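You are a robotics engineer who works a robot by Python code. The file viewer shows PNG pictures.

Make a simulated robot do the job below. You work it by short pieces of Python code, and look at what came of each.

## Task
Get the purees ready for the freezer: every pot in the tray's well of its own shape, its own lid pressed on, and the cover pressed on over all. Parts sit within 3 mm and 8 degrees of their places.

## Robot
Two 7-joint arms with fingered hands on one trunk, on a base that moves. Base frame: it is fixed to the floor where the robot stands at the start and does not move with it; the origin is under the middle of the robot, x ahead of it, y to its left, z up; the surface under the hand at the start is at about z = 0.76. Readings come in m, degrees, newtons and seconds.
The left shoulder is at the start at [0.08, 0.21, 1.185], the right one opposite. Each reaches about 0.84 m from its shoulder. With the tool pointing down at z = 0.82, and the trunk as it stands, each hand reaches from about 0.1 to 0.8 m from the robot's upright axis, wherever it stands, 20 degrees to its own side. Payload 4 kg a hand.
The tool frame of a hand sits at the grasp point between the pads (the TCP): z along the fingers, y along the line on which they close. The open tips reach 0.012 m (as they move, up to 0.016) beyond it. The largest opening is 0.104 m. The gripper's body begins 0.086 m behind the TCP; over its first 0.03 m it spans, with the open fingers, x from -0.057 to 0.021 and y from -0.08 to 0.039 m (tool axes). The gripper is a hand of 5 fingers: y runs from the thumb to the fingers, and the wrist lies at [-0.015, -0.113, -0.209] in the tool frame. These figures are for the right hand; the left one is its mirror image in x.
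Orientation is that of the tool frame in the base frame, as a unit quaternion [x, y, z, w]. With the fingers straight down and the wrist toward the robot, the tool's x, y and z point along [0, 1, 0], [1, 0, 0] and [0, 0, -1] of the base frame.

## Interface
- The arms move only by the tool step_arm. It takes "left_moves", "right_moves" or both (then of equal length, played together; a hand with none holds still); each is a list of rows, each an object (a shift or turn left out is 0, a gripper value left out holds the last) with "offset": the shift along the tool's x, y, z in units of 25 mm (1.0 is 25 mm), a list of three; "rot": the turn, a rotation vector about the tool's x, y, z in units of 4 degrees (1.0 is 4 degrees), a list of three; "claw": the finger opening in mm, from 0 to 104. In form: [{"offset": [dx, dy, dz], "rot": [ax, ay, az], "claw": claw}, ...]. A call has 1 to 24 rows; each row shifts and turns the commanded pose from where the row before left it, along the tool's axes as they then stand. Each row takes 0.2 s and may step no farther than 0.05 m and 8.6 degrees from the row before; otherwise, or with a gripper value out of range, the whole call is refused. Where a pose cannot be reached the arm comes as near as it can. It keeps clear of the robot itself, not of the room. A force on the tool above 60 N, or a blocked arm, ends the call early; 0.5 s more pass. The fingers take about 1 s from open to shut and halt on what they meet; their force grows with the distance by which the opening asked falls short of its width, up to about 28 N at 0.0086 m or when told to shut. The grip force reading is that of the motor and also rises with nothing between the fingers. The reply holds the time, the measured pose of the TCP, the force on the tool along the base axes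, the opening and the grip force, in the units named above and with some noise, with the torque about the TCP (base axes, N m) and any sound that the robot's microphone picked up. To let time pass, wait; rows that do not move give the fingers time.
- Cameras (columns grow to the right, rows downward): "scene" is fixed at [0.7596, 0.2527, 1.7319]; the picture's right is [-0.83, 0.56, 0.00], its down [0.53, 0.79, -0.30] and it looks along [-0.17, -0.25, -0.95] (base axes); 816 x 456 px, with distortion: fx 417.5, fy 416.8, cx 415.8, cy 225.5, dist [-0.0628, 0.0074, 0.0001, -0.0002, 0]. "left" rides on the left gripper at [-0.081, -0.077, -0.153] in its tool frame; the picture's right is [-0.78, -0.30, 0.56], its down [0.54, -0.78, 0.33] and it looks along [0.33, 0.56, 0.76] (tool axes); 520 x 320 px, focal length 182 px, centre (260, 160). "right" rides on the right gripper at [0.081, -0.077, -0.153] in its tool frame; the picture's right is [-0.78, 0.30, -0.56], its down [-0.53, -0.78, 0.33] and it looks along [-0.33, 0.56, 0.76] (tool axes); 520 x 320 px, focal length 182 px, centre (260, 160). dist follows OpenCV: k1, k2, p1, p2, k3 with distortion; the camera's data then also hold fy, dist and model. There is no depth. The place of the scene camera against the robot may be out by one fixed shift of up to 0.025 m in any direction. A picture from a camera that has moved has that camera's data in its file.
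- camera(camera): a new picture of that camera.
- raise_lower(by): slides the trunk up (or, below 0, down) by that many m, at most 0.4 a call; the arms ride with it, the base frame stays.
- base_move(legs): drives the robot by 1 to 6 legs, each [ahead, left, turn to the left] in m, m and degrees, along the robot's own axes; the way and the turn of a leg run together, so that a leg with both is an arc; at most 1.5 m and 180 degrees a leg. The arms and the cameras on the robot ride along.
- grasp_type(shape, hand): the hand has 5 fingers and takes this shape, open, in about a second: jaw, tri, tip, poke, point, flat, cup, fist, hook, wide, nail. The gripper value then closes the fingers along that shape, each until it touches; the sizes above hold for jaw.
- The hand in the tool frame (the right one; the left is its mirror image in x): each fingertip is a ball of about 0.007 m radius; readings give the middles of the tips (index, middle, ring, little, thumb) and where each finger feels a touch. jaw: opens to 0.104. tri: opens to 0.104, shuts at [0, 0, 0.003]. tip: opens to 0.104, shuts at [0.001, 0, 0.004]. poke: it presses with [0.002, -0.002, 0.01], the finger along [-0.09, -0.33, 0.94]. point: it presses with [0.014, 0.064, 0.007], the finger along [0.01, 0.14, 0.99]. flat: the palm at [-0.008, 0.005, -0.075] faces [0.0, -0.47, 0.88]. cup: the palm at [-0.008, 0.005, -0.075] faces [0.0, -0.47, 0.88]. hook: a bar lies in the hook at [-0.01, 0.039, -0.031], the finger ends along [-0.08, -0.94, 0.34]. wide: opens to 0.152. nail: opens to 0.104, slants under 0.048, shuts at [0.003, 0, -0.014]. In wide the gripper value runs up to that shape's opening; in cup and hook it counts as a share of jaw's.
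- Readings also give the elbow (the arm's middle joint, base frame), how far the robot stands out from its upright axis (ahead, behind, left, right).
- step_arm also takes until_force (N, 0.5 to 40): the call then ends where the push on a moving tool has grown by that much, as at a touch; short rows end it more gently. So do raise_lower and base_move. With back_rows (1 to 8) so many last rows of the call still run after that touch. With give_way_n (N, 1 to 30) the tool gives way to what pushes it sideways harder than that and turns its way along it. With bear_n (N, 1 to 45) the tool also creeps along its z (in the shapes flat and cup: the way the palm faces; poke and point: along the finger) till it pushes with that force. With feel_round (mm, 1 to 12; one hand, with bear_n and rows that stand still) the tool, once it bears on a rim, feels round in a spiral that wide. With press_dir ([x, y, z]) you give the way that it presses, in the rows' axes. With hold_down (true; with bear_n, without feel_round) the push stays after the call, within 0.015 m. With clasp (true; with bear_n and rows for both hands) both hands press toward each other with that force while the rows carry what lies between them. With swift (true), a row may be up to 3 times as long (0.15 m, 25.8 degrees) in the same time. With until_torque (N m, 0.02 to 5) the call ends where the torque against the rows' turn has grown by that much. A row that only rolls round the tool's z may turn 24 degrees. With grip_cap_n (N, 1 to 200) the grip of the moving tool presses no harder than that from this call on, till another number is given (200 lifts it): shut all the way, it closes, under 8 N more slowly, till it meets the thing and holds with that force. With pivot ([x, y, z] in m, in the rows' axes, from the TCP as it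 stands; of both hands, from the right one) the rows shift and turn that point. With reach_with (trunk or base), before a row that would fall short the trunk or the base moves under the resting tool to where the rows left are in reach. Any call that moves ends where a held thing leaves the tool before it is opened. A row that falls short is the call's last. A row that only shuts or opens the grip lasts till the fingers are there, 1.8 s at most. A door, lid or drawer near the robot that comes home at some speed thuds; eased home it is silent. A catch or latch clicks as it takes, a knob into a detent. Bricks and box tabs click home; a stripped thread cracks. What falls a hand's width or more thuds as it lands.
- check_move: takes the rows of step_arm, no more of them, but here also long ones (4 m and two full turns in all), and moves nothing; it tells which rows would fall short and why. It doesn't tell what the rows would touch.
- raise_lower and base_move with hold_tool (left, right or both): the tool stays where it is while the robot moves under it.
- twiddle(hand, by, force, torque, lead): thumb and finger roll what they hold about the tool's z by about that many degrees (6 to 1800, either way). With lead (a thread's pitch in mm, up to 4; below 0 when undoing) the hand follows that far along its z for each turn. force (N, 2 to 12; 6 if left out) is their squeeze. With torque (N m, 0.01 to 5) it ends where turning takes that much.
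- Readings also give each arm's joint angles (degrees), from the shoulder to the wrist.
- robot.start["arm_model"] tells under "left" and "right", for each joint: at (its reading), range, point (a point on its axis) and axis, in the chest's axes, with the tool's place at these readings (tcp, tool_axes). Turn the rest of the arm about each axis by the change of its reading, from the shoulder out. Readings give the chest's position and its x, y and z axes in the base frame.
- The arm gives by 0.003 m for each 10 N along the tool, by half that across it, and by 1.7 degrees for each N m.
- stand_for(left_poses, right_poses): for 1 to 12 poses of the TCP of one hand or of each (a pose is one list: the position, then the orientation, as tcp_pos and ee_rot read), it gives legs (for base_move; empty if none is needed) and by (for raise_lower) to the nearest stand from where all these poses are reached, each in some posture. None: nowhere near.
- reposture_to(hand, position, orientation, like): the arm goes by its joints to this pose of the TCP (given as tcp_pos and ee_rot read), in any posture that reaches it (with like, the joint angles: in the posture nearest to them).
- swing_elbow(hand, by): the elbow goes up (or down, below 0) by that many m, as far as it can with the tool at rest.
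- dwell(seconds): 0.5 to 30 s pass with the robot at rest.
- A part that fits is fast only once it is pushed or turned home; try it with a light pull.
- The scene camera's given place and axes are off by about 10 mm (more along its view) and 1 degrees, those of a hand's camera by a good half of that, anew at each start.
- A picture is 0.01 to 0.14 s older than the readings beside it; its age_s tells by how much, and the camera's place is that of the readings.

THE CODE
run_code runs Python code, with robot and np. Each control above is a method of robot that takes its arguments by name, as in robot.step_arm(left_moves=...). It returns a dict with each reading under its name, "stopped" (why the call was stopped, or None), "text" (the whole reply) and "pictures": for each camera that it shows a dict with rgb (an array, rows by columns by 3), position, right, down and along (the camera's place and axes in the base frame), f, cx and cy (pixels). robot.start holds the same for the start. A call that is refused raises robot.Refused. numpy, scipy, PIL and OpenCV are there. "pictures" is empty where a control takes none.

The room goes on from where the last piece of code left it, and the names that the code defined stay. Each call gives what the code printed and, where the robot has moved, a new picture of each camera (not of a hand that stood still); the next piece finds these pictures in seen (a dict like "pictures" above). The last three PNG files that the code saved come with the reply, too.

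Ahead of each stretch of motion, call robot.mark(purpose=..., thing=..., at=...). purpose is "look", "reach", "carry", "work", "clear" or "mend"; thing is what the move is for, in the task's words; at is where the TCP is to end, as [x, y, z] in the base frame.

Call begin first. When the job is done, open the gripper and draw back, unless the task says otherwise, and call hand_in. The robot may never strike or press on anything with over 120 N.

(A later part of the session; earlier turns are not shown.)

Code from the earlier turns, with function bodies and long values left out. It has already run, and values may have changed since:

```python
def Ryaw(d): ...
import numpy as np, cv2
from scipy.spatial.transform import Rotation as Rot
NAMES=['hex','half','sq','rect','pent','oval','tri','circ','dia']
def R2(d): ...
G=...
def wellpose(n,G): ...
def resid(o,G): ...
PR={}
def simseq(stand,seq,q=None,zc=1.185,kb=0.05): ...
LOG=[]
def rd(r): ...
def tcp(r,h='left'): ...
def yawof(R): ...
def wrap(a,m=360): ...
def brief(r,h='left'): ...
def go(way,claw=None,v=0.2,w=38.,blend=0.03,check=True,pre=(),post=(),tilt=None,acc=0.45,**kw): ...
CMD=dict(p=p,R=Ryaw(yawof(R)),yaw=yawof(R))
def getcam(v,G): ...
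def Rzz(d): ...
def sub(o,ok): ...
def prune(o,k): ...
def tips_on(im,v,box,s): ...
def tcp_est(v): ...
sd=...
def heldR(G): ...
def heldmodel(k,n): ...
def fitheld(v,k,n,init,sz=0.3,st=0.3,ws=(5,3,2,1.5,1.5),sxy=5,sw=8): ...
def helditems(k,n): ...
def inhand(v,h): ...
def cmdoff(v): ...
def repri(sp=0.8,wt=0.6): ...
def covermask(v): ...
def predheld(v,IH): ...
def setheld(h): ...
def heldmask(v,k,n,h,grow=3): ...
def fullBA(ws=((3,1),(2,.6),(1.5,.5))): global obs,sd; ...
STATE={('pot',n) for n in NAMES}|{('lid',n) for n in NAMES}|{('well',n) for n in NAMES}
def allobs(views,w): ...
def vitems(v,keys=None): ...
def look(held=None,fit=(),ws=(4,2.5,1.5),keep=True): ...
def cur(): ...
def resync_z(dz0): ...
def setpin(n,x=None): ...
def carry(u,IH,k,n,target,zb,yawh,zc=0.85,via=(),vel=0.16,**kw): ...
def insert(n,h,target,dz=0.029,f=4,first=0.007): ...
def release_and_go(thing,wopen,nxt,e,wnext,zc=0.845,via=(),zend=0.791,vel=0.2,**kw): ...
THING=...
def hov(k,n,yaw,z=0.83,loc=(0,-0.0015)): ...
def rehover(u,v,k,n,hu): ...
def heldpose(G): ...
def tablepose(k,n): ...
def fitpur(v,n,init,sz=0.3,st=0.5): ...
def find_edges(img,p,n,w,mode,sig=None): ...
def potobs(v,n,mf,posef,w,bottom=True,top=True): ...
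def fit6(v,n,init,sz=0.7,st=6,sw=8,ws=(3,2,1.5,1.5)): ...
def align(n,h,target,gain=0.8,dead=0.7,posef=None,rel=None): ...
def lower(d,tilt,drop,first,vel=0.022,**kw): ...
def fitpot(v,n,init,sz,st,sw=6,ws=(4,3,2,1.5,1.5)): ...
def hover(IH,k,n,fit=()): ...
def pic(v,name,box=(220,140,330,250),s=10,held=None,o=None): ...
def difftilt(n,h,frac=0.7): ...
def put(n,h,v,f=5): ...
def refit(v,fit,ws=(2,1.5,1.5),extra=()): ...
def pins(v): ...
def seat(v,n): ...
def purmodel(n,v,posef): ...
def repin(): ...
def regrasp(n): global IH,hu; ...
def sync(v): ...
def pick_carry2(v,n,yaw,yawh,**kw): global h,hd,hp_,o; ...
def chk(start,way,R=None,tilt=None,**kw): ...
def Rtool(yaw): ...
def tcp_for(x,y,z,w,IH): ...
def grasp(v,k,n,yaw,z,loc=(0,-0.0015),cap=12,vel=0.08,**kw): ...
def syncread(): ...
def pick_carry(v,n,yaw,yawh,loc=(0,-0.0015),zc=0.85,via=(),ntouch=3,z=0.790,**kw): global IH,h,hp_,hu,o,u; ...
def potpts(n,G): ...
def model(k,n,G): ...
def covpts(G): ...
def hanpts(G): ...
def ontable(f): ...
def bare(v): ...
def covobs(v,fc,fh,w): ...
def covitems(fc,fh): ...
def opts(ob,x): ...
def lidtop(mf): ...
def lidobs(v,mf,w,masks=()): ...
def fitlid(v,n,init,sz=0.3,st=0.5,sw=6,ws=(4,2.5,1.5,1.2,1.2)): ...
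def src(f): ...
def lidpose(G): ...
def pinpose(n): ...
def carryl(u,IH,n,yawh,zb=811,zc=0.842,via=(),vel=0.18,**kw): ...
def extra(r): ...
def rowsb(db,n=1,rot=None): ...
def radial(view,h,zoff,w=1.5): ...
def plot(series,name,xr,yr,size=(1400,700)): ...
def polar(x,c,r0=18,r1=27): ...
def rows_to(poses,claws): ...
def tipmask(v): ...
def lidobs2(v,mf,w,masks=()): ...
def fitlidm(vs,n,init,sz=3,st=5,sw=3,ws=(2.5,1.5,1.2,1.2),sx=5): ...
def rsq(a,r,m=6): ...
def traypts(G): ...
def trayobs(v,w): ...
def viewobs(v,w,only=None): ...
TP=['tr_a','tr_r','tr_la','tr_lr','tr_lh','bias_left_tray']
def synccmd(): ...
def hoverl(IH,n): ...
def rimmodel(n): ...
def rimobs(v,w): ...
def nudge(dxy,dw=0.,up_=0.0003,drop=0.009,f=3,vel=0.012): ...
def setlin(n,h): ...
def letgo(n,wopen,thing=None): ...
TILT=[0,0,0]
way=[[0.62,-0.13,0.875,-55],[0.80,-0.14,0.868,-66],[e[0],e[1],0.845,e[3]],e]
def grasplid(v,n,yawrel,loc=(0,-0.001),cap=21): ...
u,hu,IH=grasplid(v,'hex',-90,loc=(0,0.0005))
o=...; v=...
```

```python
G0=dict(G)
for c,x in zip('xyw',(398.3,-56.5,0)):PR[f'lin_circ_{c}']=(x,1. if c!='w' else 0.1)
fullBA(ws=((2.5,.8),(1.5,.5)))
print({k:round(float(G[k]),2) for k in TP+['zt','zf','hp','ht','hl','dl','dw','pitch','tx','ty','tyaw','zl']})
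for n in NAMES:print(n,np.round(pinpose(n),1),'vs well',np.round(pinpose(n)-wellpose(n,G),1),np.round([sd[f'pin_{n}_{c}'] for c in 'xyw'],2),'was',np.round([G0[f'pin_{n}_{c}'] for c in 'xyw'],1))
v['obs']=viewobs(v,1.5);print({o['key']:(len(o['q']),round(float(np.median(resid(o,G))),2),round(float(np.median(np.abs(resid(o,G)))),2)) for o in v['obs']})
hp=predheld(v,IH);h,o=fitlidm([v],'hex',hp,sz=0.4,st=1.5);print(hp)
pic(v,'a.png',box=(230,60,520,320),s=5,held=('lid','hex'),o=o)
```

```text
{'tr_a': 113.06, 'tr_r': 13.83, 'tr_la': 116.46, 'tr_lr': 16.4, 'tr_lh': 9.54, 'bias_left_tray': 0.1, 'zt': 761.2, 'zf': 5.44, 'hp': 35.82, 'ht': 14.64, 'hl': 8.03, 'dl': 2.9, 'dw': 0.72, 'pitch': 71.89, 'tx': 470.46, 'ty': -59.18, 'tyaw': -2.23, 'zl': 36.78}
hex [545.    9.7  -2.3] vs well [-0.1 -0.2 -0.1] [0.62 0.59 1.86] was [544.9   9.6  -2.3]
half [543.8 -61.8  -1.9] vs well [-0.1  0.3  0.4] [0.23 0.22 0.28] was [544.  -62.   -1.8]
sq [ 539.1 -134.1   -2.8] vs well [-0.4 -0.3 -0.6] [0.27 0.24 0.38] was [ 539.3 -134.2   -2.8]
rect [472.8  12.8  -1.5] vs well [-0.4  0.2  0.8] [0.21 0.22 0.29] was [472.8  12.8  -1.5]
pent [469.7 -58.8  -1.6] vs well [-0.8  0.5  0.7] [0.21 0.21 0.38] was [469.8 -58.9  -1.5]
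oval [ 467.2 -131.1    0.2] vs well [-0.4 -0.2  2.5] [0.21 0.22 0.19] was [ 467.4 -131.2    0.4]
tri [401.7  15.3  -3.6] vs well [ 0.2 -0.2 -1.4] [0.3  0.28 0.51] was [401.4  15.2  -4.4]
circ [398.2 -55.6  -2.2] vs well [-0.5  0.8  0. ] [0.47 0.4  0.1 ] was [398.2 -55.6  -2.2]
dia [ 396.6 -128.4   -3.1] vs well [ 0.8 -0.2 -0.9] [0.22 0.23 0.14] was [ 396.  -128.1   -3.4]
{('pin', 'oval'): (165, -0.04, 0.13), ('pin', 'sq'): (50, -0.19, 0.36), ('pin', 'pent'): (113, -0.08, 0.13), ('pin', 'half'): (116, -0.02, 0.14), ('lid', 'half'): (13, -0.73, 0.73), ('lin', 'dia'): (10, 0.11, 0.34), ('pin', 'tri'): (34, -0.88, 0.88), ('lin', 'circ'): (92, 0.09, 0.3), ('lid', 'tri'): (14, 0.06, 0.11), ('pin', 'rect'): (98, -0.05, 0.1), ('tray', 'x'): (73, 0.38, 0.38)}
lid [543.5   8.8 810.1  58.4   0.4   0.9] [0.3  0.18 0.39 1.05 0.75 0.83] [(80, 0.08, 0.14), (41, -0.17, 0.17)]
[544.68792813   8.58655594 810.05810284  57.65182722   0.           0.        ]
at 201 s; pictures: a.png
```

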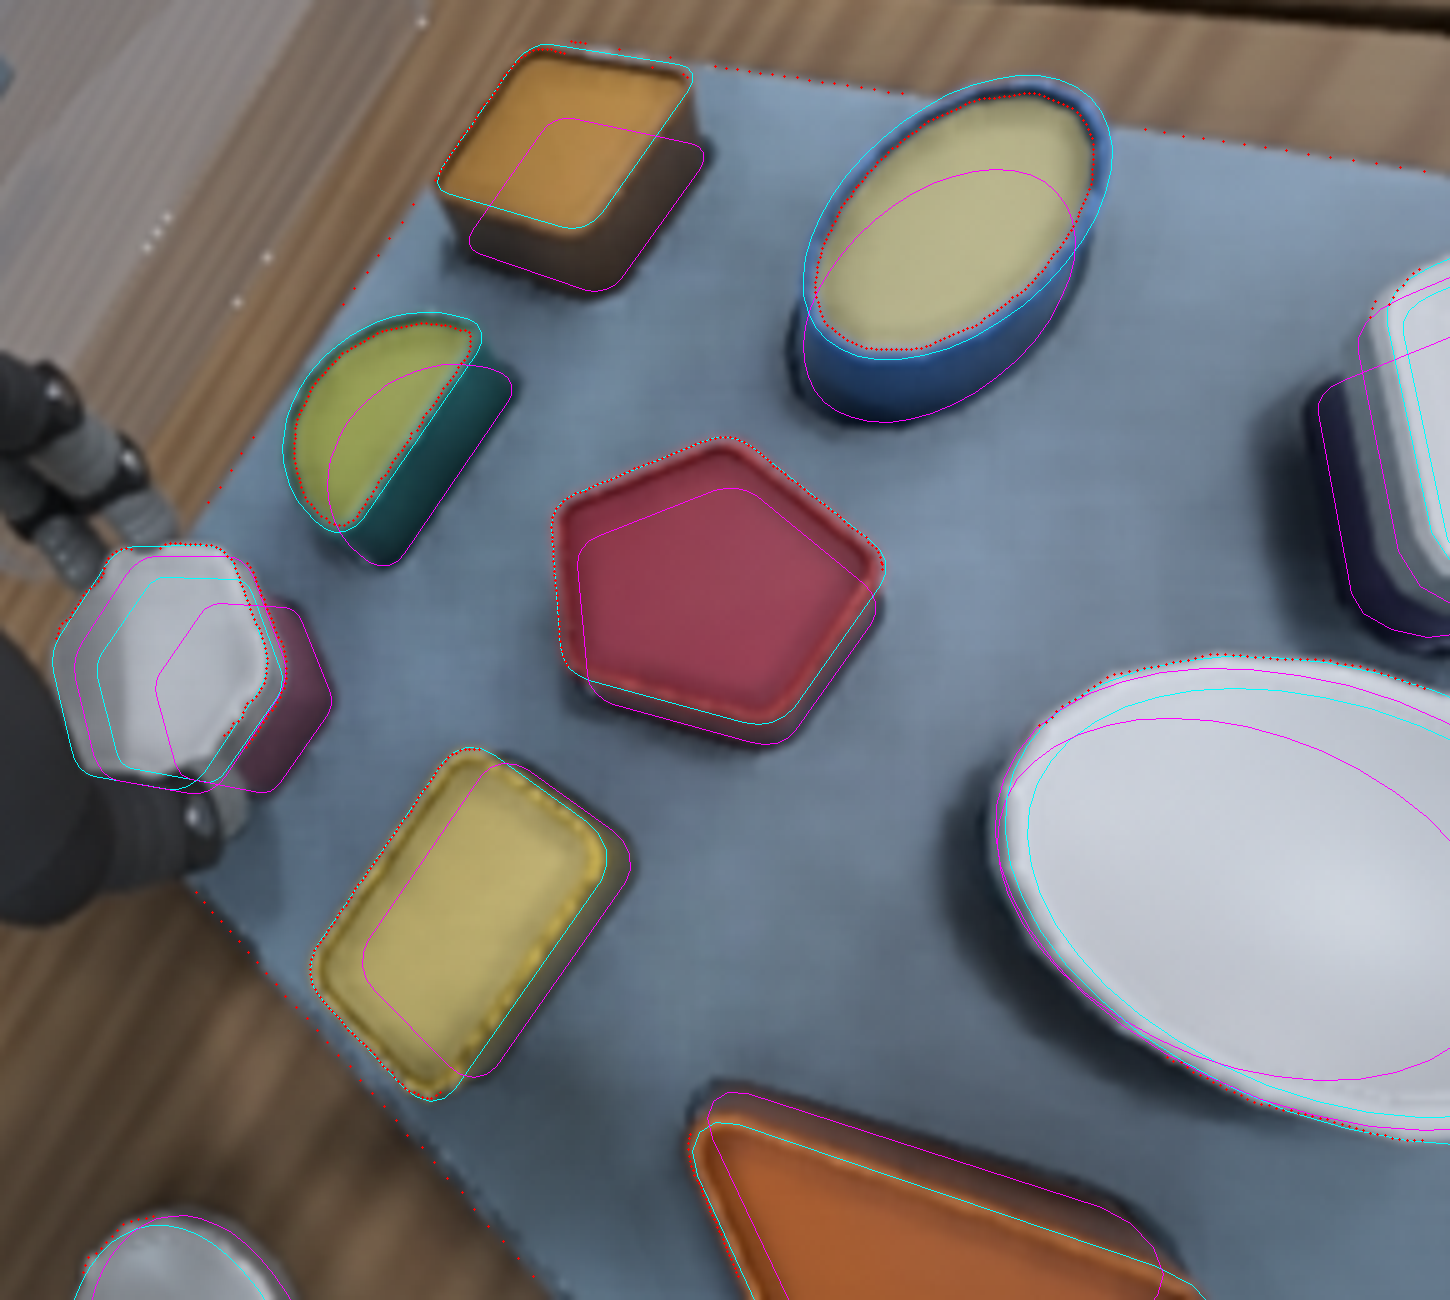

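```python
def camdir(v):
    c=getcam(v,G)['position']-tcp_est(v)[0];return c[:2]/np.linalg.norm(c[:2])
def stage1(n,v,h,zto=804.6):
    global IH
    tg=pinpose(n)+np.r_[0.3*camdir(v),0]
    d,tilt,zb=align(n,h,tg,gain=0.6,dead=1.0,posef=lidpose,rel=v)
    lower(d,tilt,(zb-zto)/1e3,0.003,vel=0.02,until_force=3)
    IH=inhand(v,h);IH['w']=wrap(IH['w']);return hoverl(IH,n)
def stage2(n,v,h):
    global IH
    tg=pinpose(n)+np.r_[0.3*camdir(v),0]
    d,tilt,zb=align(n,h,tg,gain=0.4,dead=1.0,posef=lidpose,rel=v)
    dz=lower(d,tilt,(zb-793.5)/1e3,0.0005,vel=0.013,until_force=3,give_way_n=1.2);print('lid bottom',zb-dz)
    IH=inhand(v,h);IH['w']=wrap(IH['w']);return hoverl(IH,n)
v,hp,h,o=stage1('hex',v,h)
if not LOG[-1]['stopped']:v,hp,h,o=stage2('hex',v,h)
pic(v,'a.png',box=(220,140,330,250),s=10,held=('lid','hex'),o=o)
```

```text
corr [ 1.22  0.86  0.   -0.71] tilt [ 0.  0. -0.]
t 202.0 tcp [543.1   9.9 815.5] yaw -29.8 tilt [ 0.06 -0.1 ] F [-1.1, 0.5, 0.4] T [0.0, -0.01, 0.02] w 0.0426 gf 21.3 stopped None
  tips [[-9.1, 29.3, 3.9], [8.8, 30.2, 4.0], [-0.6, -30.9, 2.7]] q [21.0, -36.3, 1.8, 135.7, -0.8, -62.4, 3.1] elbow [0.2055, 0.2401, 0.9542] chest z 1.1856
  > left_touch: [[-0.0069, 0.0258, 0.0039], [0.0069, 0.0266, 0.0042], -, -, [0.0002, -0.0264, 0.0025]]
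  > left joints allow a turn about the tool's z of: [80.0, 0.0]
view 59 [ 1.36 -0.44  0.48 -0.05 -0.09 -0.01] sd [0.19 0.2  0.14] tcp_est [544.3   9.5 815.1]
  res {'pin_oval': (170, 0.12), 'pin_sq': (68, 0.55), 'pin_pent': (117, 0.1), 'pin_half': (119, 0.11), 'lid_half': (11, 0.75), 'pin_tri': (34, 0.75), 'lin_circ': (85, 0.27), 'lid_tri': (13, 0.06), 'pin_rect': (104, 0.1), 'tray_x': (72, 0.37)}
pred [544.7   9.6 804.2  57.9   0.    0. ]
lid [545.    9.8 804.2  58.    0.6   0.7] [0.31 0.17 0.39 1.08 0.75 0.85] [(80, 0.07, 0.16), (40, -0.26, 0.26)]
pot  [545.    9.7  -2.3]
corr [-0.25 -0.2   0.   -0.32] tilt [0. 0. 0.]
t 203.5 tcp [544.1  10.6 809.6] yaw -30.3 tilt [0.1  0.06] F [0.4, 0.9, 0.6] T [-0.02, -0.05, 0.02] w 0.0426 gf 20.9 stopped stopped in row 5 (left hand): the force on the tool changed by as much as was asked; the commanded pose now lies on the row's line, as far along as the tool got
  tips [[-9.1, 29.3, 3.9], [8.8, 30.2, 4.0], [-0.6, -30.9, 2.7]] q [20.7, -36.6, 2.1, 134.7, -0.4, -61.2, 2.7] elbow [0.2072, 0.2394, 0.9561] chest z 1.1856
  > left_touch: [[-0.0069, 0.0261, 0.0045], [0.0061, 0.027, 0.0038], -, -, [-0.0005, -0.0262, 0.0027]]
  > left joints allow a turn about the tool's z of: [80.0, 0.0]
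  > stopped in row 5 (left hand): the force on the tool changed by as much as was asked; the commanded pose now lies on the row's line, as far along as the tool got
lid bottom 798.3346507018088
view 60 [ 1.03 -0.29  0.66 -0.05 -0.14 -0.05] sd [0.18 0.19 0.14] tcp_est [544.3   9.2 809.3]
  res {'pin_oval': (173, 0.15), 'pin_sq': (68, 0.56), 'pin_pent': (119, 0.13), 'pin_half': (121, 0.12), 'lid_half': (10, 0.83), 'pin_tri': (33, 0.91), 'lin_circ': (81, 0.34), 'lid_tri': (11, 0.15), 'pin_rect': (107, 0.08), 'tray_x': (73, 0.5)}
pred [544.9   9.5 798.4  57.5   0.    0. ]
lid [545.1   9.7 798.4  57.8   0.5   0.2] [0.32 0.18 0.39 1.05 0.74 0.86] [(79, 0.05, 0.14), (33, -0.22, 0.22)]
pot  [545.    9.7  -2.3]
at 204 s; pictures: scene, left, a.png
```

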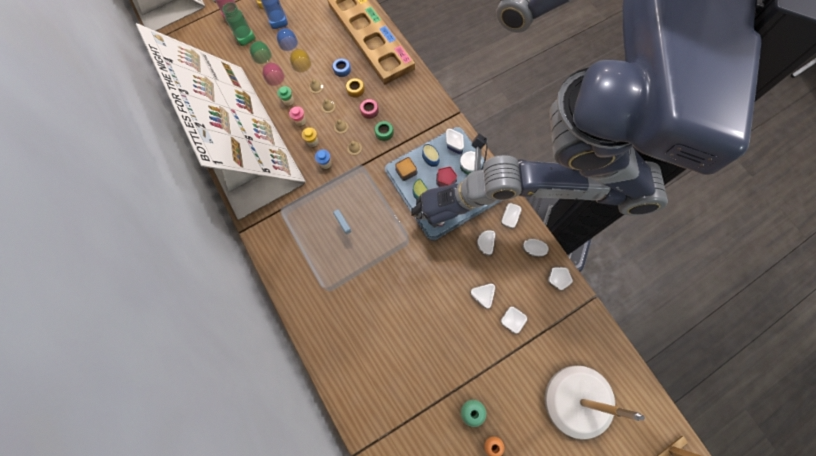

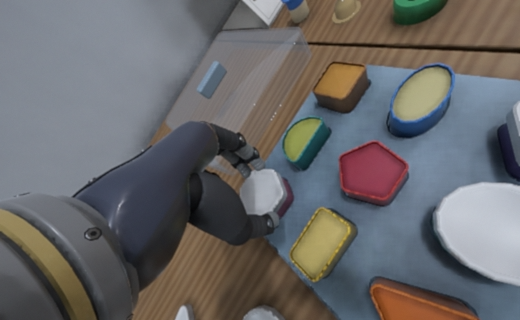

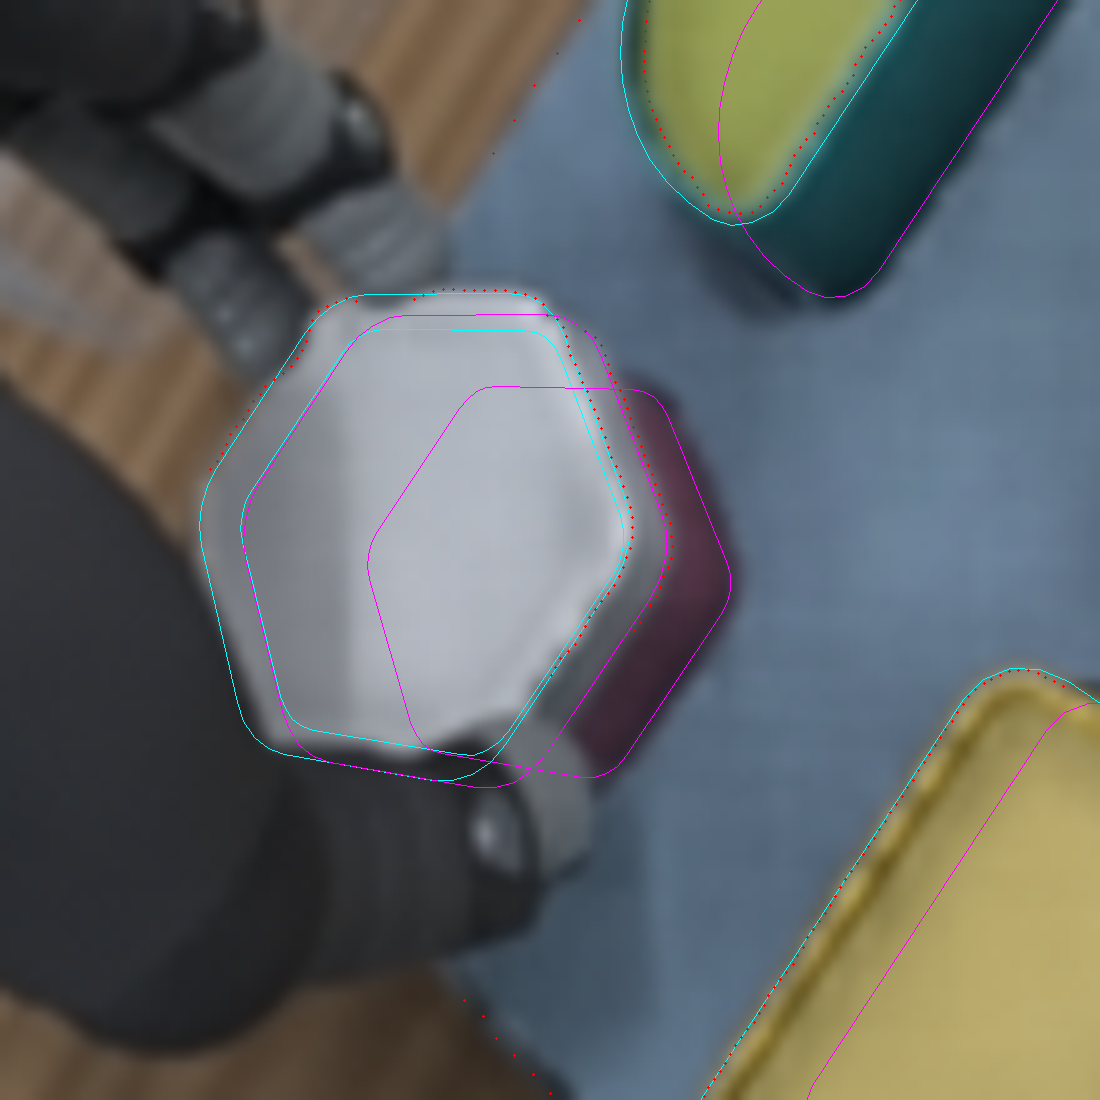

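```python
def presslid(n,h,f=18,rows=4):
    robot.mark(purpose='work',thing=THING[n]+' lid',at=[float(CMD['p'][0]),float(CMD['p'][1]),0.806])
    r=rd(robot.step_arm(left_moves=[{}]*rows,bear_n=f));brief(r);print(extra(r))
    vp=look(held=('lid',n,IH),keep=False);print('pred',np.round(predheld(vp,IH),1))
    h2,o=fitlidm([vp],n,[h[0],h[1],797.3,h[3],0,0],sz=1,st=3)
    pic(vp,'a.png',box=(220,140,330,250),s=10,held=('lid',n),o=o);return vp,h2,'snap' in str(r.get('heard',''))
vp,h2,ok=presslid('hex',h);print(ok)
```

```text
t 204.4 tcp [544.6   9.1 808.1] yaw -30.3 tilt [-0.26 -0.01] F [-2.1, 1.8, 17.7] T [0.12, 0.22, 0.08] w 0.0427 gf 21.0 stopped None
  tips [[-10.8, 28.0, 4.0], [8.8, 30.2, 4.0], [-0.6, -30.9, 2.7]] q [20.8, -36.6, 2.1, 134.1, -0.4, -60.2, 2.8] elbow [0.2045, 0.2404, 0.9586] chest z 1.186
  > left_mean force: [-1.97, 0.98, 12.26]
  > left_touch: [[-0.0062, 0.0252, 0.0045], [0.0072, 0.0255, 0.0043], -, -, [0.0012, -0.0278, 0.004]]
  > left joints allow a turn about the tool's z of: [90.0, 0.0]
  > heard: snap
['heard: snap']
view 61 [ 1.22 -1.52  1.01 -0.04 -0.14 -0.  ] sd [0.18 0.19 0.14] tcp_est [544.7   8.8 807.4]
  res {'pin_oval': (175, 0.16), 'pin_sq': (68, 0.55), 'pin_pent': (121, 0.15), 'pin_half': (122, 0.13), 'lid_half': (8, 1.1), 'pin_tri': (30, 0.88), 'lin_circ': (77, 0.22), 'lid_tri': (10, 0.15), 'pin_rect': (108, 0.1), 'tray_x': (74, 0.42)}
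pred [545.5   9.  796.5  57.6   0.    0. ]
lid [545.4   9.4 797.7  57.3  -0.1   0.4] [0.67 0.18 0.94 1.06 1.08 1.08] [(77, 0.03, 0.13), (35, -0.23, 0.23)]
True
at 204 s; pictures: scene, a.png
```

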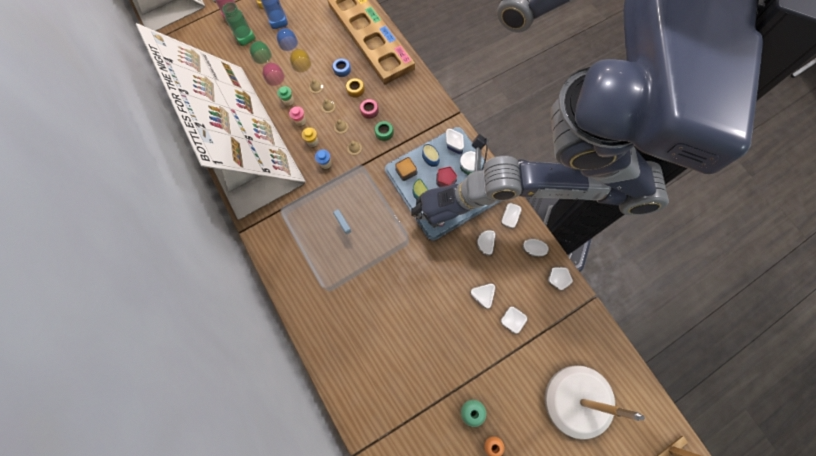

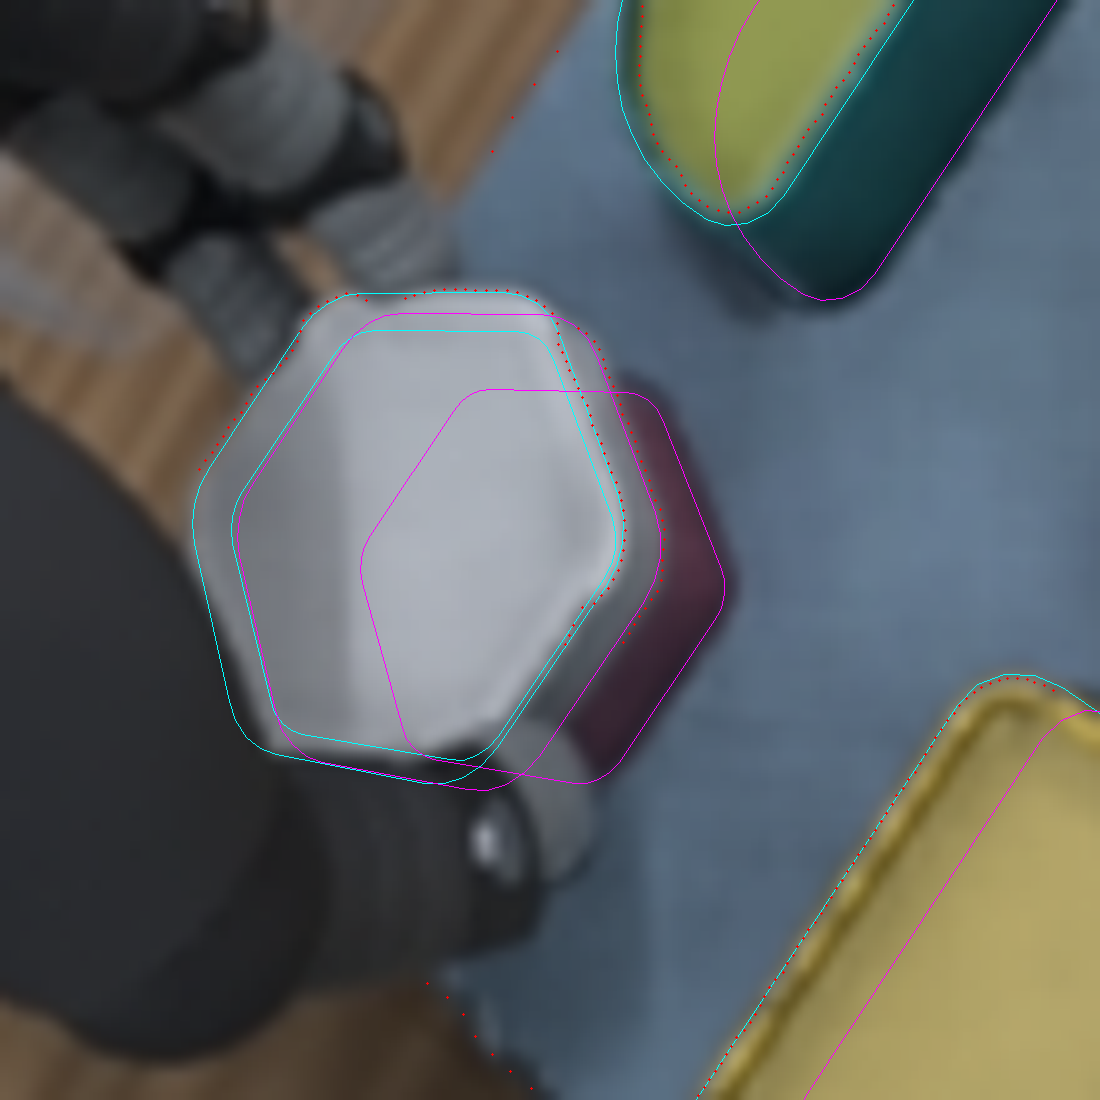

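```python
setlin('hex',[545.2,9.6,0,-2.4])
print({n:np.round([G[f'lid_{n}_{c}'] for c in 'xyw'],1) for n in NAMES if ('lid',n) in STATE})
def PS(x,y,z,yaw): return [x,y,z]+[float(a) for a in Rot.from_matrix(Ryaw(yaw)).as_quat()]
seq=[('half',(0.48,0.127,0.773),-44),('halfp',(0.544,-0.062,0.81),-2),('rect',(0.388,0.107,0.773),-56),('rectp',(0.473,0.013,0.81),-2),('sq',(0.536,0.312,0.773),21),('sqp',(0.539,-0.134,0.81),-2),
('oval',(0.388,0.204,0.773),44),('ovalp',(0.467,-0.131,0.81),0),('pent',(0.386,0.295,0.773),-53),('pentp',(0.47,-0.059,0.81),-38),('tri',(0.558,0.228,0.773),11.5),('trip',(0.402,0.015,0.81),-62),('cov',(0.743,-0.09,0.82),-2),('covp',(0.47,-0.059,0.83),-2)]
for ss in (seq[:12],seq[2:]):
    c=robot.stand_for(left_poses=[PS(*p,y) for _,p,y in ss]);print(c['text'])
q0=np.array(LOG[-1]['left_joint angles'])
for st in((0.03,0.075,-30),(0.0,0.075,-20),(0.0,0.05,-10),(-0.03,0.1,-30)):
    print(st);simseq(st,seq,q=q0)
```

```text
{'half': array([480. , 126.1, -45.2]), 'sq': array([535.5, 312.3,  20.3]), 'rect': array([387.3, 107.2, -56.1]), 'pent': array([386.2, 295.3, -17.4]), 'oval': array([388.5, 204.3,  42.4]), 'tri': array([558. , 227.1, -48.7])}
legs: []
by: 0.1
legs: []
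by: 0.1
(0.03, 0.075, -30)
half       err   0.1 worst   0.1 q [  9 -13  17 115  27 -74 -40] elbow [0.12 0.24 0.9 ] wrist(chest) [ 0.26  0.31 -0.2 ]
halfp      err   0.0 worst   0.1 q [-13  18  -8  93 -24 -85  45] elbow [0.26 0.17 0.89] wrist(chest) [ 0.41  0.1  -0.17]
rect       err   0.1 worst   0.1 q [ -1 -31  17 124  33 -66 -43] elbow [0.05 0.3  0.94] wrist(chest) [ 0.2   0.27 -0.2 ]
rectp      err   0.0 worst   0.1 q [ -6  -1 -14 113 -27 -86  43] elbow [0.19 0.24 0.89] wrist(chest) [ 0.31  0.13 -0.17]
sq         err   0.0 worst   0.0 q [ 20  -7  25 111  -2 -67   8] elbow [0.15 0.22 0.89] wrist(chest) [ 0.24  0.38 -0.2 ]
sqp        err   0.0 worst   0.0 q [-18  28 -11  80 -25 -86  54] elbow [0.29 0.13 0.91] wrist(chest) [ 0.44  0.03 -0.17]
oval       err   0.1 worst   0.1 q [ -5 -31  -4 126 -39 -89  81] elbow [0.06 0.32 0.94] wrist(chest) [ 0.2   0.19 -0.2 ]
ovalp      err   0.0 worst   0.1 q [-22  22 -18  88 -28 -95  64] elbow [0.27 0.15 0.9 ] wrist(chest) [ 0.38 -0.   -0.17]
pent       err   0.1 worst   0.2 q [  1 -30  60 113  62 -88 -76] elbow [0.06 0.28 0.93] wrist(chest) [ 0.1   0.43 -0.2 ]
pentp      err   0.0 worst   0.1 q [ -6   4 -10 108  -5 -76   9] elbow [0.21 0.22 0.88] wrist(chest) [ 0.34  0.13 -0.17]
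tri        err   0.0 worst   0.0 q [ 14  -5  16 109  -7 -68  13] elbow [0.16 0.23 0.89] wrist(chest) [ 0.29  0.33 -0.2 ]
trip       err   0.1 worst   0.1 q [ -4 -13   3 123  19 -78 -29] elbow [0.13 0.27 0.9 ] wrist(chest) [ 0.26  0.21 -0.17]
cov        err   0.1 worst   0.1 q [ -4  51   0  44 -21 -64  36] elbow [0.38 0.09 0.98] wrist(chest) [ 0.59  0.17 -0.16]
covp       err   0.0 worst   0.1 q [-19  12 -11 105 -29 -95  51] elbow [0.23 0.19 0.89] wrist(chest) [ 0.34  0.06 -0.15]
(0.0, 0.075, -20)
half       err   0.0 worst   0.1 q [  3   0  10 105  22 -75 -38] elbow [0.13 0.25 0.89] wrist(chest) [ 0.34  0.27 -0.2 ]
halfp      err   0.0 worst   0.0 q [-20  29  -8  78 -22 -80  44] elbow [0.24 0.17 0.91] wrist(chest) [ 0.45  0.04 -0.17]
rect       err   0.1 worst   0.1 q [  0 -14   7 116  27 -75 -44] elbow [0.06 0.28 0.9 ] wrist(chest) [ 0.27  0.24 -0.2 ]
rectp      err   0.0 worst   0.1 q [-14  10 -12 102 -23 -85  41] elbow [0.18 0.23 0.89] wrist(chest) [ 0.35  0.08 -0.17]
sq         err   0.0 worst   0.0 q [ 13   4  15 102  -9 -69  12] elbow [0.14 0.24 0.88] wrist(chest) [ 0.33  0.34 -0.2 ]
sqp        err   0.1 worst   0.1 q [-25  38 -12  64 -22 -80  54] elbow [0.27 0.13 0.94] wrist(chest) [ 0.47 -0.03 -0.17]
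oval       err   0.1 worst   0.1 q [-10 -16  -5 118 -38 -92  74] elbow [0.06 0.3  0.9 ] wrist(chest) [ 0.26  0.16 -0.2 ]
ovalp      err   0.0 worst   0.1 q [-28  31 -18  75 -24 -89  62] elbow [0.24 0.15 0.92] wrist(chest) [ 0.4  -0.06 -0.17]
pent       err   0.1 worst   0.1 q [ 16  -7  39 110  42 -99 -79] elbow [0.09 0.24 0.89] wrist(chest) [ 0.2   0.41 -0.2 ]
pentp      err   0.0 worst   0.1 q [-14  15 -10  96  -1 -75   6] elbow [0.2  0.21 0.89] wrist(chest) [ 0.38  0.08 -0.17]
tri        err   0.0 worst   0.0 q [  7   7   9  98 -11 -69  16] elbow [0.16 0.24 0.89] wrist(chest) [ 0.37  0.29 -0.2 ]
trip       err   0.0 worst   0.0 q [ -6   0  -3 112  19 -81 -30] elbow [0.13 0.26 0.89] wrist(chest) [ 0.32  0.17 -0.17]
cov        err   1.8 worst   1.8 q [-13  74  -5   2 -20 -46  44] elbow [0.38 0.09 1.08] wrist(chest) [ 0.64  0.08 -0.16]
covp       err   0.0 worst   0.2 q [-24  22 -12  93 -25 -91  49] elbow [0.21 0.18 0.9 ] wrist(chest) [ 0.37  0.01 -0.15]
(0.0, 0.05, -10)
half       err   0.0 worst   0.1 q [  0   6   6  99  23 -76 -39] elbow [0.13 0.24 0.88] wrist(chest) [ 0.37  0.23 -0.2 ]
halfp      err   0.0 worst   0.0 q [-26  33 -10  73 -19 -78  43] elbow [0.23 0.16 0.92] wrist(chest) [ 0.44 -0.02 -0.17]
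rect       err   0.1 worst   0.1 q [ -1  -8   2 111  27 -78 -47] elbow [0.05 0.25 0.89] wrist(chest) [ 0.3   0.22 -0.2 ]
rectp      err   0.0 worst   0.1 q [-19  15 -14  97 -20 -83  39] elbow [0.16 0.22 0.89] wrist(chest) [ 0.36  0.04 -0.17]
sq         err   0.0 worst   0.0 q [  9  10  10  95  -9 -69  12] elbow [0.14 0.24 0.89] wrist(chest) [ 0.38  0.31 -0.2 ]
sqp        err   0.1 worst   0.1 q [-32  42 -14  58 -20 -76  53] elbow [0.26 0.12 0.95] wrist(chest) [ 0.45 -0.09 -0.17]
oval       err   0.1 worst   0.1 q [-13 -11  -7 114 -36 -91  69] elbow [0.04 0.27 0.89] wrist(chest) [ 0.28  0.14 -0.2 ]
ovalp      err   0.0 worst   0.1 q [-34  34 -20  71 -21 -86  60] elbow [0.23 0.14 0.93] wrist(chest) [ 0.38 -0.1  -0.17]
pent       err   0.1 worst   0.1 q [  17    0   27  105   38 -101  -79] elbow [0.1  0.23 0.89] wrist(chest) [ 0.26  0.4  -0.2 ]
pentp      err   0.0 worst   0.1 q [-19  20 -12  91   2 -73   4] elbow [0.19 0.21 0.9 ] wrist(chest) [ 0.39  0.04 -0.17]
tri        err   0.0 worst   0.0 q [  2  13   5  92 -10 -69  15] elbow [0.16 0.24 0.89] wrist(chest) [ 0.41  0.24 -0.2 ]
trip       err   0.0 worst   0.0 q [ -9   5  -8 107  21 -82 -33] elbow [0.12 0.24 0.88] wrist(chest) [ 0.34  0.13 -0.17]
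cov        err  26.6 worst  26.6 q [-21  70  -6   9 -18 -46  41] elbow [0.35 0.11 1.07] wrist(chest) [ 0.61  0.   -0.15]
covp       err   0.0 worst   9.1 q [-29  25 -14  88 -22 -88  47] elbow [0.2  0.18 0.91] wrist(chest) [ 0.37 -0.03 -0.15]
(-0.03, 0.1, -30)
half       err   0.0 worst   0.2 q [  9   1  16 104  22 -76 -38] elbow [0.13 0.24 0.89] wrist(chest) [ 0.32  0.32 -0.2 ]
halfp      err   0.0 worst   0.0 q [-13  29  -3  78 -24 -79  42] elbow [0.24 0.16 0.91] wrist(chest) [ 0.47  0.11 -0.17]
rect       err   0.1 worst   0.1 q [  6 -14  12 116  28 -75 -43] elbow [0.06 0.28 0.9 ] wrist(chest) [ 0.26  0.28 -0.2 ]
rectp      err   0.0 worst   0.1 q [ -8  10  -7 102 -23 -84  40] elbow [0.17 0.22 0.89] wrist(chest) [ 0.37  0.14 -0.17]
sq         err   0.0 worst   0.0 q [ 19   4  21 101  -9 -69  11] elbow [0.14 0.24 0.88] wrist(chest) [ 0.3   0.39 -0.2 ]
sqp        err   0.1 worst   0.1 q [-18  38  -7  64 -24 -79  52] elbow [0.26 0.12 0.94] wrist(chest) [ 0.5   0.04 -0.17]
oval       err   0.1 worst   0.1 q [ -4 -16  -1 118 -36 -93  74] elbow [0.06 0.3  0.9 ] wrist(chest) [ 0.26  0.19 -0.2 ]
ovalp      err   0.0 worst   0.1 q [-21  31 -13  76 -26 -88  60] elbow [0.23 0.14 0.92] wrist(chest) [ 0.44  0.   -0.17]
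pent       err   0.1 worst   0.1 q [ 21  -7  44 109  42 -99 -79] elbow [0.09 0.24 0.89] wrist(chest) [ 0.16  0.43 -0.2 ]
pentp      err   0.0 worst   0.1 q [ -8  15  -4  96  -2 -75   5] elbow [0.19 0.21 0.89] wrist(chest) [ 0.4   0.14 -0.17]
tri        err   0.0 worst   0.0 q [ 13   7  14  98 -11 -69  15] elbow [0.16 0.23 0.89] wrist(chest) [ 0.35  0.34 -0.2 ]
trip       err   0.0 worst   0.0 q [ -1   0   2 112  19 -81 -31] elbow [0.13 0.25 0.89] wrist(chest) [ 0.33  0.22 -0.17]
cov        err   5.7 worst   5.7 q [ -3  70  -2   9 -22 -48  42] elbow [0.37 0.1  1.07] wrist(chest) [ 0.65  0.18 -0.16]
covp       err   0.0 worst   0.2 q [-16  21  -8  93 -26 -90  47] elbow [0.21 0.18 0.9 ] wrist(chest) [ 0.41  0.07 -0.15]
at 204 s; pictures: scene
```

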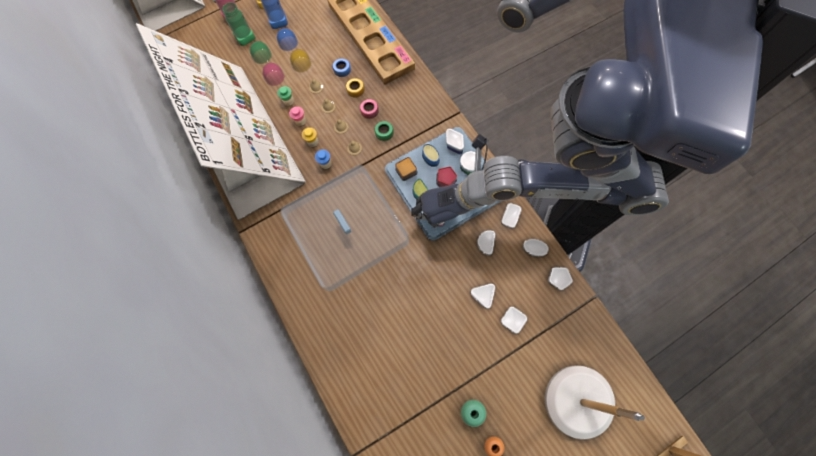

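```python
letgo('hex',58)
s=cur();r=go([s+[0,0,0.025,0],[s[0]-0.004,s[1]+0.006,0.852,-28]],v=0.2,blend=0.02,tilt=TILT,claw=58)
def leg(to):
    x,y,hd=LOG[-1]['robot x, y, heading'];th=np.radians(to[2]-hd);D=R2(-hd)@np.array([to[0]-x,to[1]-y]) if False else (Rzz(-hd)@np.array([to[0]-x,to[1]-y,0]))[:2]
    Vm=np.sin(th)/th*np.eye(2)+(1-np.cos(th))/th*np.array([[0,-1],[1,0]]);a=np.linalg.solve(Vm,D);return [float(a[0]),float(a[1]),float(to[2]-hd)]
L=leg((0.02,0.075,-28));print(L)
robot.mark(purpose='reach',thing='oval lid',at=[0.388,0.204,0.7725])
r=rd(robot.base_move(legs=[L]));brief(r);print(extra(r),r['robot x, y, heading']);syncread();synccmd()
vk=look(keep=True)
s=cur();e=hov('lid','oval',G['lid_oval_w'],z=0.793,loc=(0,-0.001));print(s,e)
way=[[e[0],e[1],0.815,e[3]-4],e];Q=chk(s,way,tilt=TILT,v=0.2,blend=0.02)
print(robot.check_move(left_moves=rows_to([(np.r_[e[:2],0.77],Ryaw(e[3]))],[None])[0])['text'])
```

```text
cmd [543.6  10.3 798.9] was [544.4  10.4 809.6]
t 205.3 tcp [544.   10.5 808.8] yaw -30.3 tilt [-0.06  0.1 ] F [-0.8, 0.0, 0.4] T [0.01, -0.03, -0.04] w 0.0535 gf 0.1 stopped None
  tips [[-10.2, 33.3, 3.8], [9.2, 35.8, 4.6], [0.2, -36.5, 2.8]] q [20.7, -36.6, 2.2, 134.5, -0.3, -61.1, 2.6] elbow [0.2057, 0.2421, 0.9553] chest z 1.1857
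  > left joints allow a turn about the tool's z of: [80.0, 0.0]
[]
t 206.4 tcp [540.8  15.7 851.6] yaw -28.0 tilt [-0.02  0.26] F [-0.1, 0.6, -0.2] T [-0.01, -0.04, 0.03] w 0.058 gf 0.1 stopped None
  tips [[-8.7, 35.2, 4.1], [8.2, 36.5, 3.7], [-0.3, -36.8, 2.6]] q [21.3, -34.5, 1.9, 142.4, -1.7, -70.9, 4.3] elbow [0.2104, 0.234, 0.9489] chest z 1.1858
  > left joints allow a turn about the tool's z of: [70.0, 0.0]
  reading-cmd [ 1.2 -0.6 -0.4] rows 3
[-0.0949458037659457, -0.08626218320576153, 26.799999999999997]
t 208.6 tcp [397.1 200.7 851.3] yaw -0.9 tilt [0.08 0.24] F [0.2, -0.2, 0.0] T [-0.03, -0.02, -0.03] w 0.058 gf 0.0 stopped None
  tips [[-8.7, 35.2, 4.1], [8.2, 36.5, 3.7], [-0.3, -36.8, 2.6]] q [21.3, -34.8, 2.0, 142.4, -1.6, -70.8, 4.2] elbow [0.0048, 0.2425, 0.9493] chest z 1.1854
[] [0.024, 0.071, -27.4]
cmd [397.2 200.1 850.8] was [397.1 200.7 851.3]
view 62 [-0.87 -0.05  0.37  0.02  0.02  0.03] sd [0.33 0.3  0.24] tcp_est [397.4 200.2 851.8]
  res {'lid_oval': (36, 0.23), 'pin_pent': (30, 0.18), 'lid_pent': (20, 0.2), 'pin_half': (15, 0.43), 'lid_half': (40, 0.13), 'lid_rect': (62, 0.21), 'lin_hex': (33, 0.29), 'pin_tri': (81, 0.34), 'lin_circ': (23, 0.59), 'lid_tri': (13, 0.17), 'pin_rect': (78, 0.3), 'tray_x': (79, 0.17)}
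[ 0.39715735  0.20011558  0.85083342 -0.89062461] [ 0.38820262  0.20500138  0.793      42.44922421]
8 rows; max turn 7.5 every row is in reach
left fingertips at the last pose, as now bent (base frame): [[0.421, 0.223, 0.789], [0.409, 0.236, 0.789], [0.366, 0.219, 0.849], [0.358, 0.227, 0.855], [0.361, 0.18, 0.79]]
every row is in reach
left fingertips at the last pose, as now bent (base frame): [[0.421, 0.223, 0.766], [0.409, 0.236, 0.766], [0.366, 0.219, 0.826], [0.358, 0.226, 0.832], [0.361, 0.18, 0.767]]
at 209 s; pictures: scene, right, left
```

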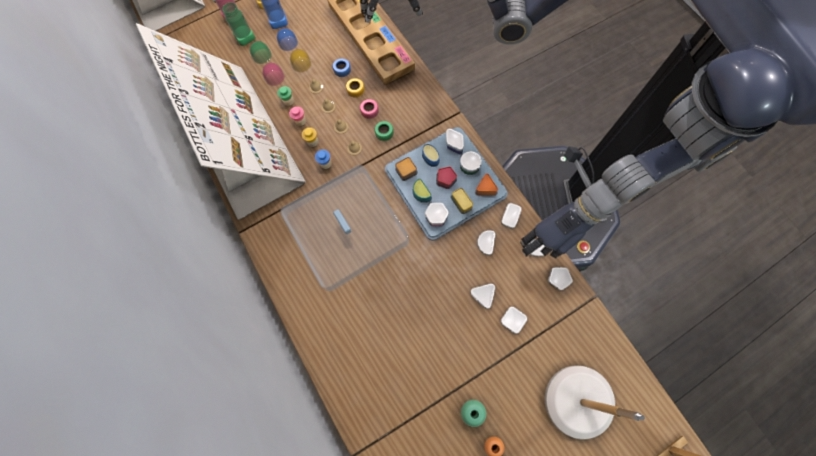

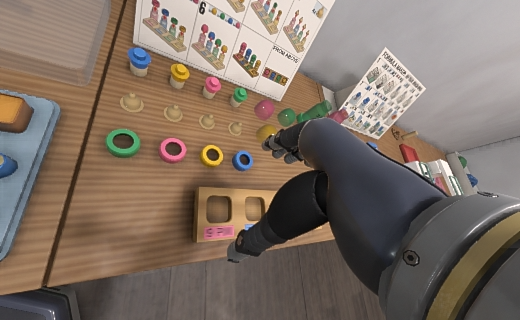

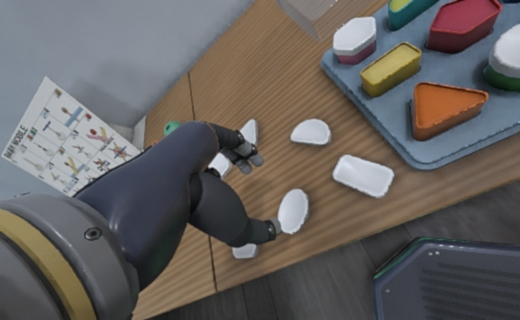

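```python
r=go(way,claw=51,v=0.2,blend=0.02,tilt=TILT)
v=look(fit=[('lid','oval')]);pic(v,'b.png',box=(180,110,360,280),s=6)
assert abs(G['lid_oval_x']-388.5)<3 and abs(G['lid_oval_y']-204.3)<3
u,hu,IH=grasplid(v,'oval',0,loc=(0,-0.001))
```

```text
t 210.5 tcp [389.  204.  792.7] yaw 42.6 tilt [0. 0.] F [0.0, -1.1, -1.1] T [0.04, 0.03, -0.02] w 0.0502 gf 0.1 stopped None
  tips [[-7.8, 32.0, 4.9], [9.4, 33.0, 4.2], [1.0, -33.0, 3.1]] q [26.0, -32.7, -23.3, 128.2, -45.3, -80.0, 63.3] elbow [0.0149, 0.2366, 0.9446] chest z 1.1864
  > left joints allow a turn about the tool's z of: [240.0, -40.0]
  reading-cmd [ 0.8 -1.  -0.3] rows 8
view 63 [-1.06 -1.34  0.71  0.01  0.01  0.05] sd [0.26 0.27 0.19] tcp_est [388.2 204.4 793.5]
  res {'lid_oval': (35, 0.11), 'lid_sq': (34, 0.18), 'lid_half': (62, 0.24), 'lid_rect': (163, 0.18), 'lid_tri': (50, 0.08)}
  fit {'lid_oval_x': (388.3, -0.2, 0.5), 'lid_oval_y': (204.2, -0.1, 0.6), 'lid_oval_w': (42.4, -0.0, 2.4)}
lid [388.3 204.3 761.1  43.1   0.    0.1] [0.23 0.31 0.48 1.08 0.3  0.29] n 88 res 0.14 mean 0.04
corr [0.8 0.6 0.  0.6]
t 212.5 tcp [389.3 205.5 771.3] yaw 43.1 tilt [-0.15 -0.06] F [0.1, 0.0, 0.8] T [0.05, -0.01, 0.0] w 0.051 gf 0.1 stopped stopped in row 7 (left hand): the force on the tool changed by as much as was asked; the commanded pose now lies on the row's line, as far along as the tool got
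  tips [[-8.4, 32.4, 4.9], [9.4, 33.0, 4.2], [0.3, -33.8, 3.3]] q [26.2, -33.3, -21.6, 124.5, -45.1, -76.1, 65.6] elbow [0.0102, 0.235, 0.9465] chest z 1.1863
  > left_touch: [[-0.0135, 0.0335, 0.0112], -, -, -, -]
  > left joints allow a turn about the tool's z of: [250.0, 0.0]
  > stopped in row 7 (left hand): the force on the tool changed by as much as was asked; the commanded pose now lies on the row's line, as far along as the tool got
contact z 0.7713 tip z 0.0049
t 213.6 tcp [389.5 205.6 771.8] yaw 43.0 tilt [-0.15 -0.06] F [0.2, -0.1, 1.1] T [-0.01, 0.0, 0.02] w 0.0363 gf 21.4 stopped None
  tips [[-8.9, 23.4, 3.8], [9.1, 24.2, 3.5], [0.1, -27.3, 3.1]] q [26.2, -33.3, -21.6, 124.5, -45.1, -76.1, 65.6] elbow [0.0102, 0.235, 0.9465] chest z 1.1864
  > left_mean force: [0.47, 0.5, 1.75]
  > left_touch: [[-0.0103, 0.0211, 0.0079], [0.0079, 0.0178, 0.0037], -, -, [-0.0013, -0.0218, 0.0032]]
  > left joints allow a turn about the tool's z of: [250.0, 0.0]
view 64 [-0.31  0.27 -0.36  0.02  0.02  0.02] sd [0.22 0.24 0.15] tcp_est [389.3 206.7 772.4]
  res {'lid_sq': (34, 0.23), 'lid_half': (70, 0.28), 'lid_rect': (187, 0.15), 'lid_tri': (53, 0.07)}
lid [388.7 204.7 761.2  42.4   0.1   0. ] [0.23 0.29 0.39 1.22 0.49 0.47] n 82 res 0.13 mean -0.00
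inhand [-1.1 -1.8 11.2] -0.6
at 214 s; pictures: scene, left, b.png, a.png
```

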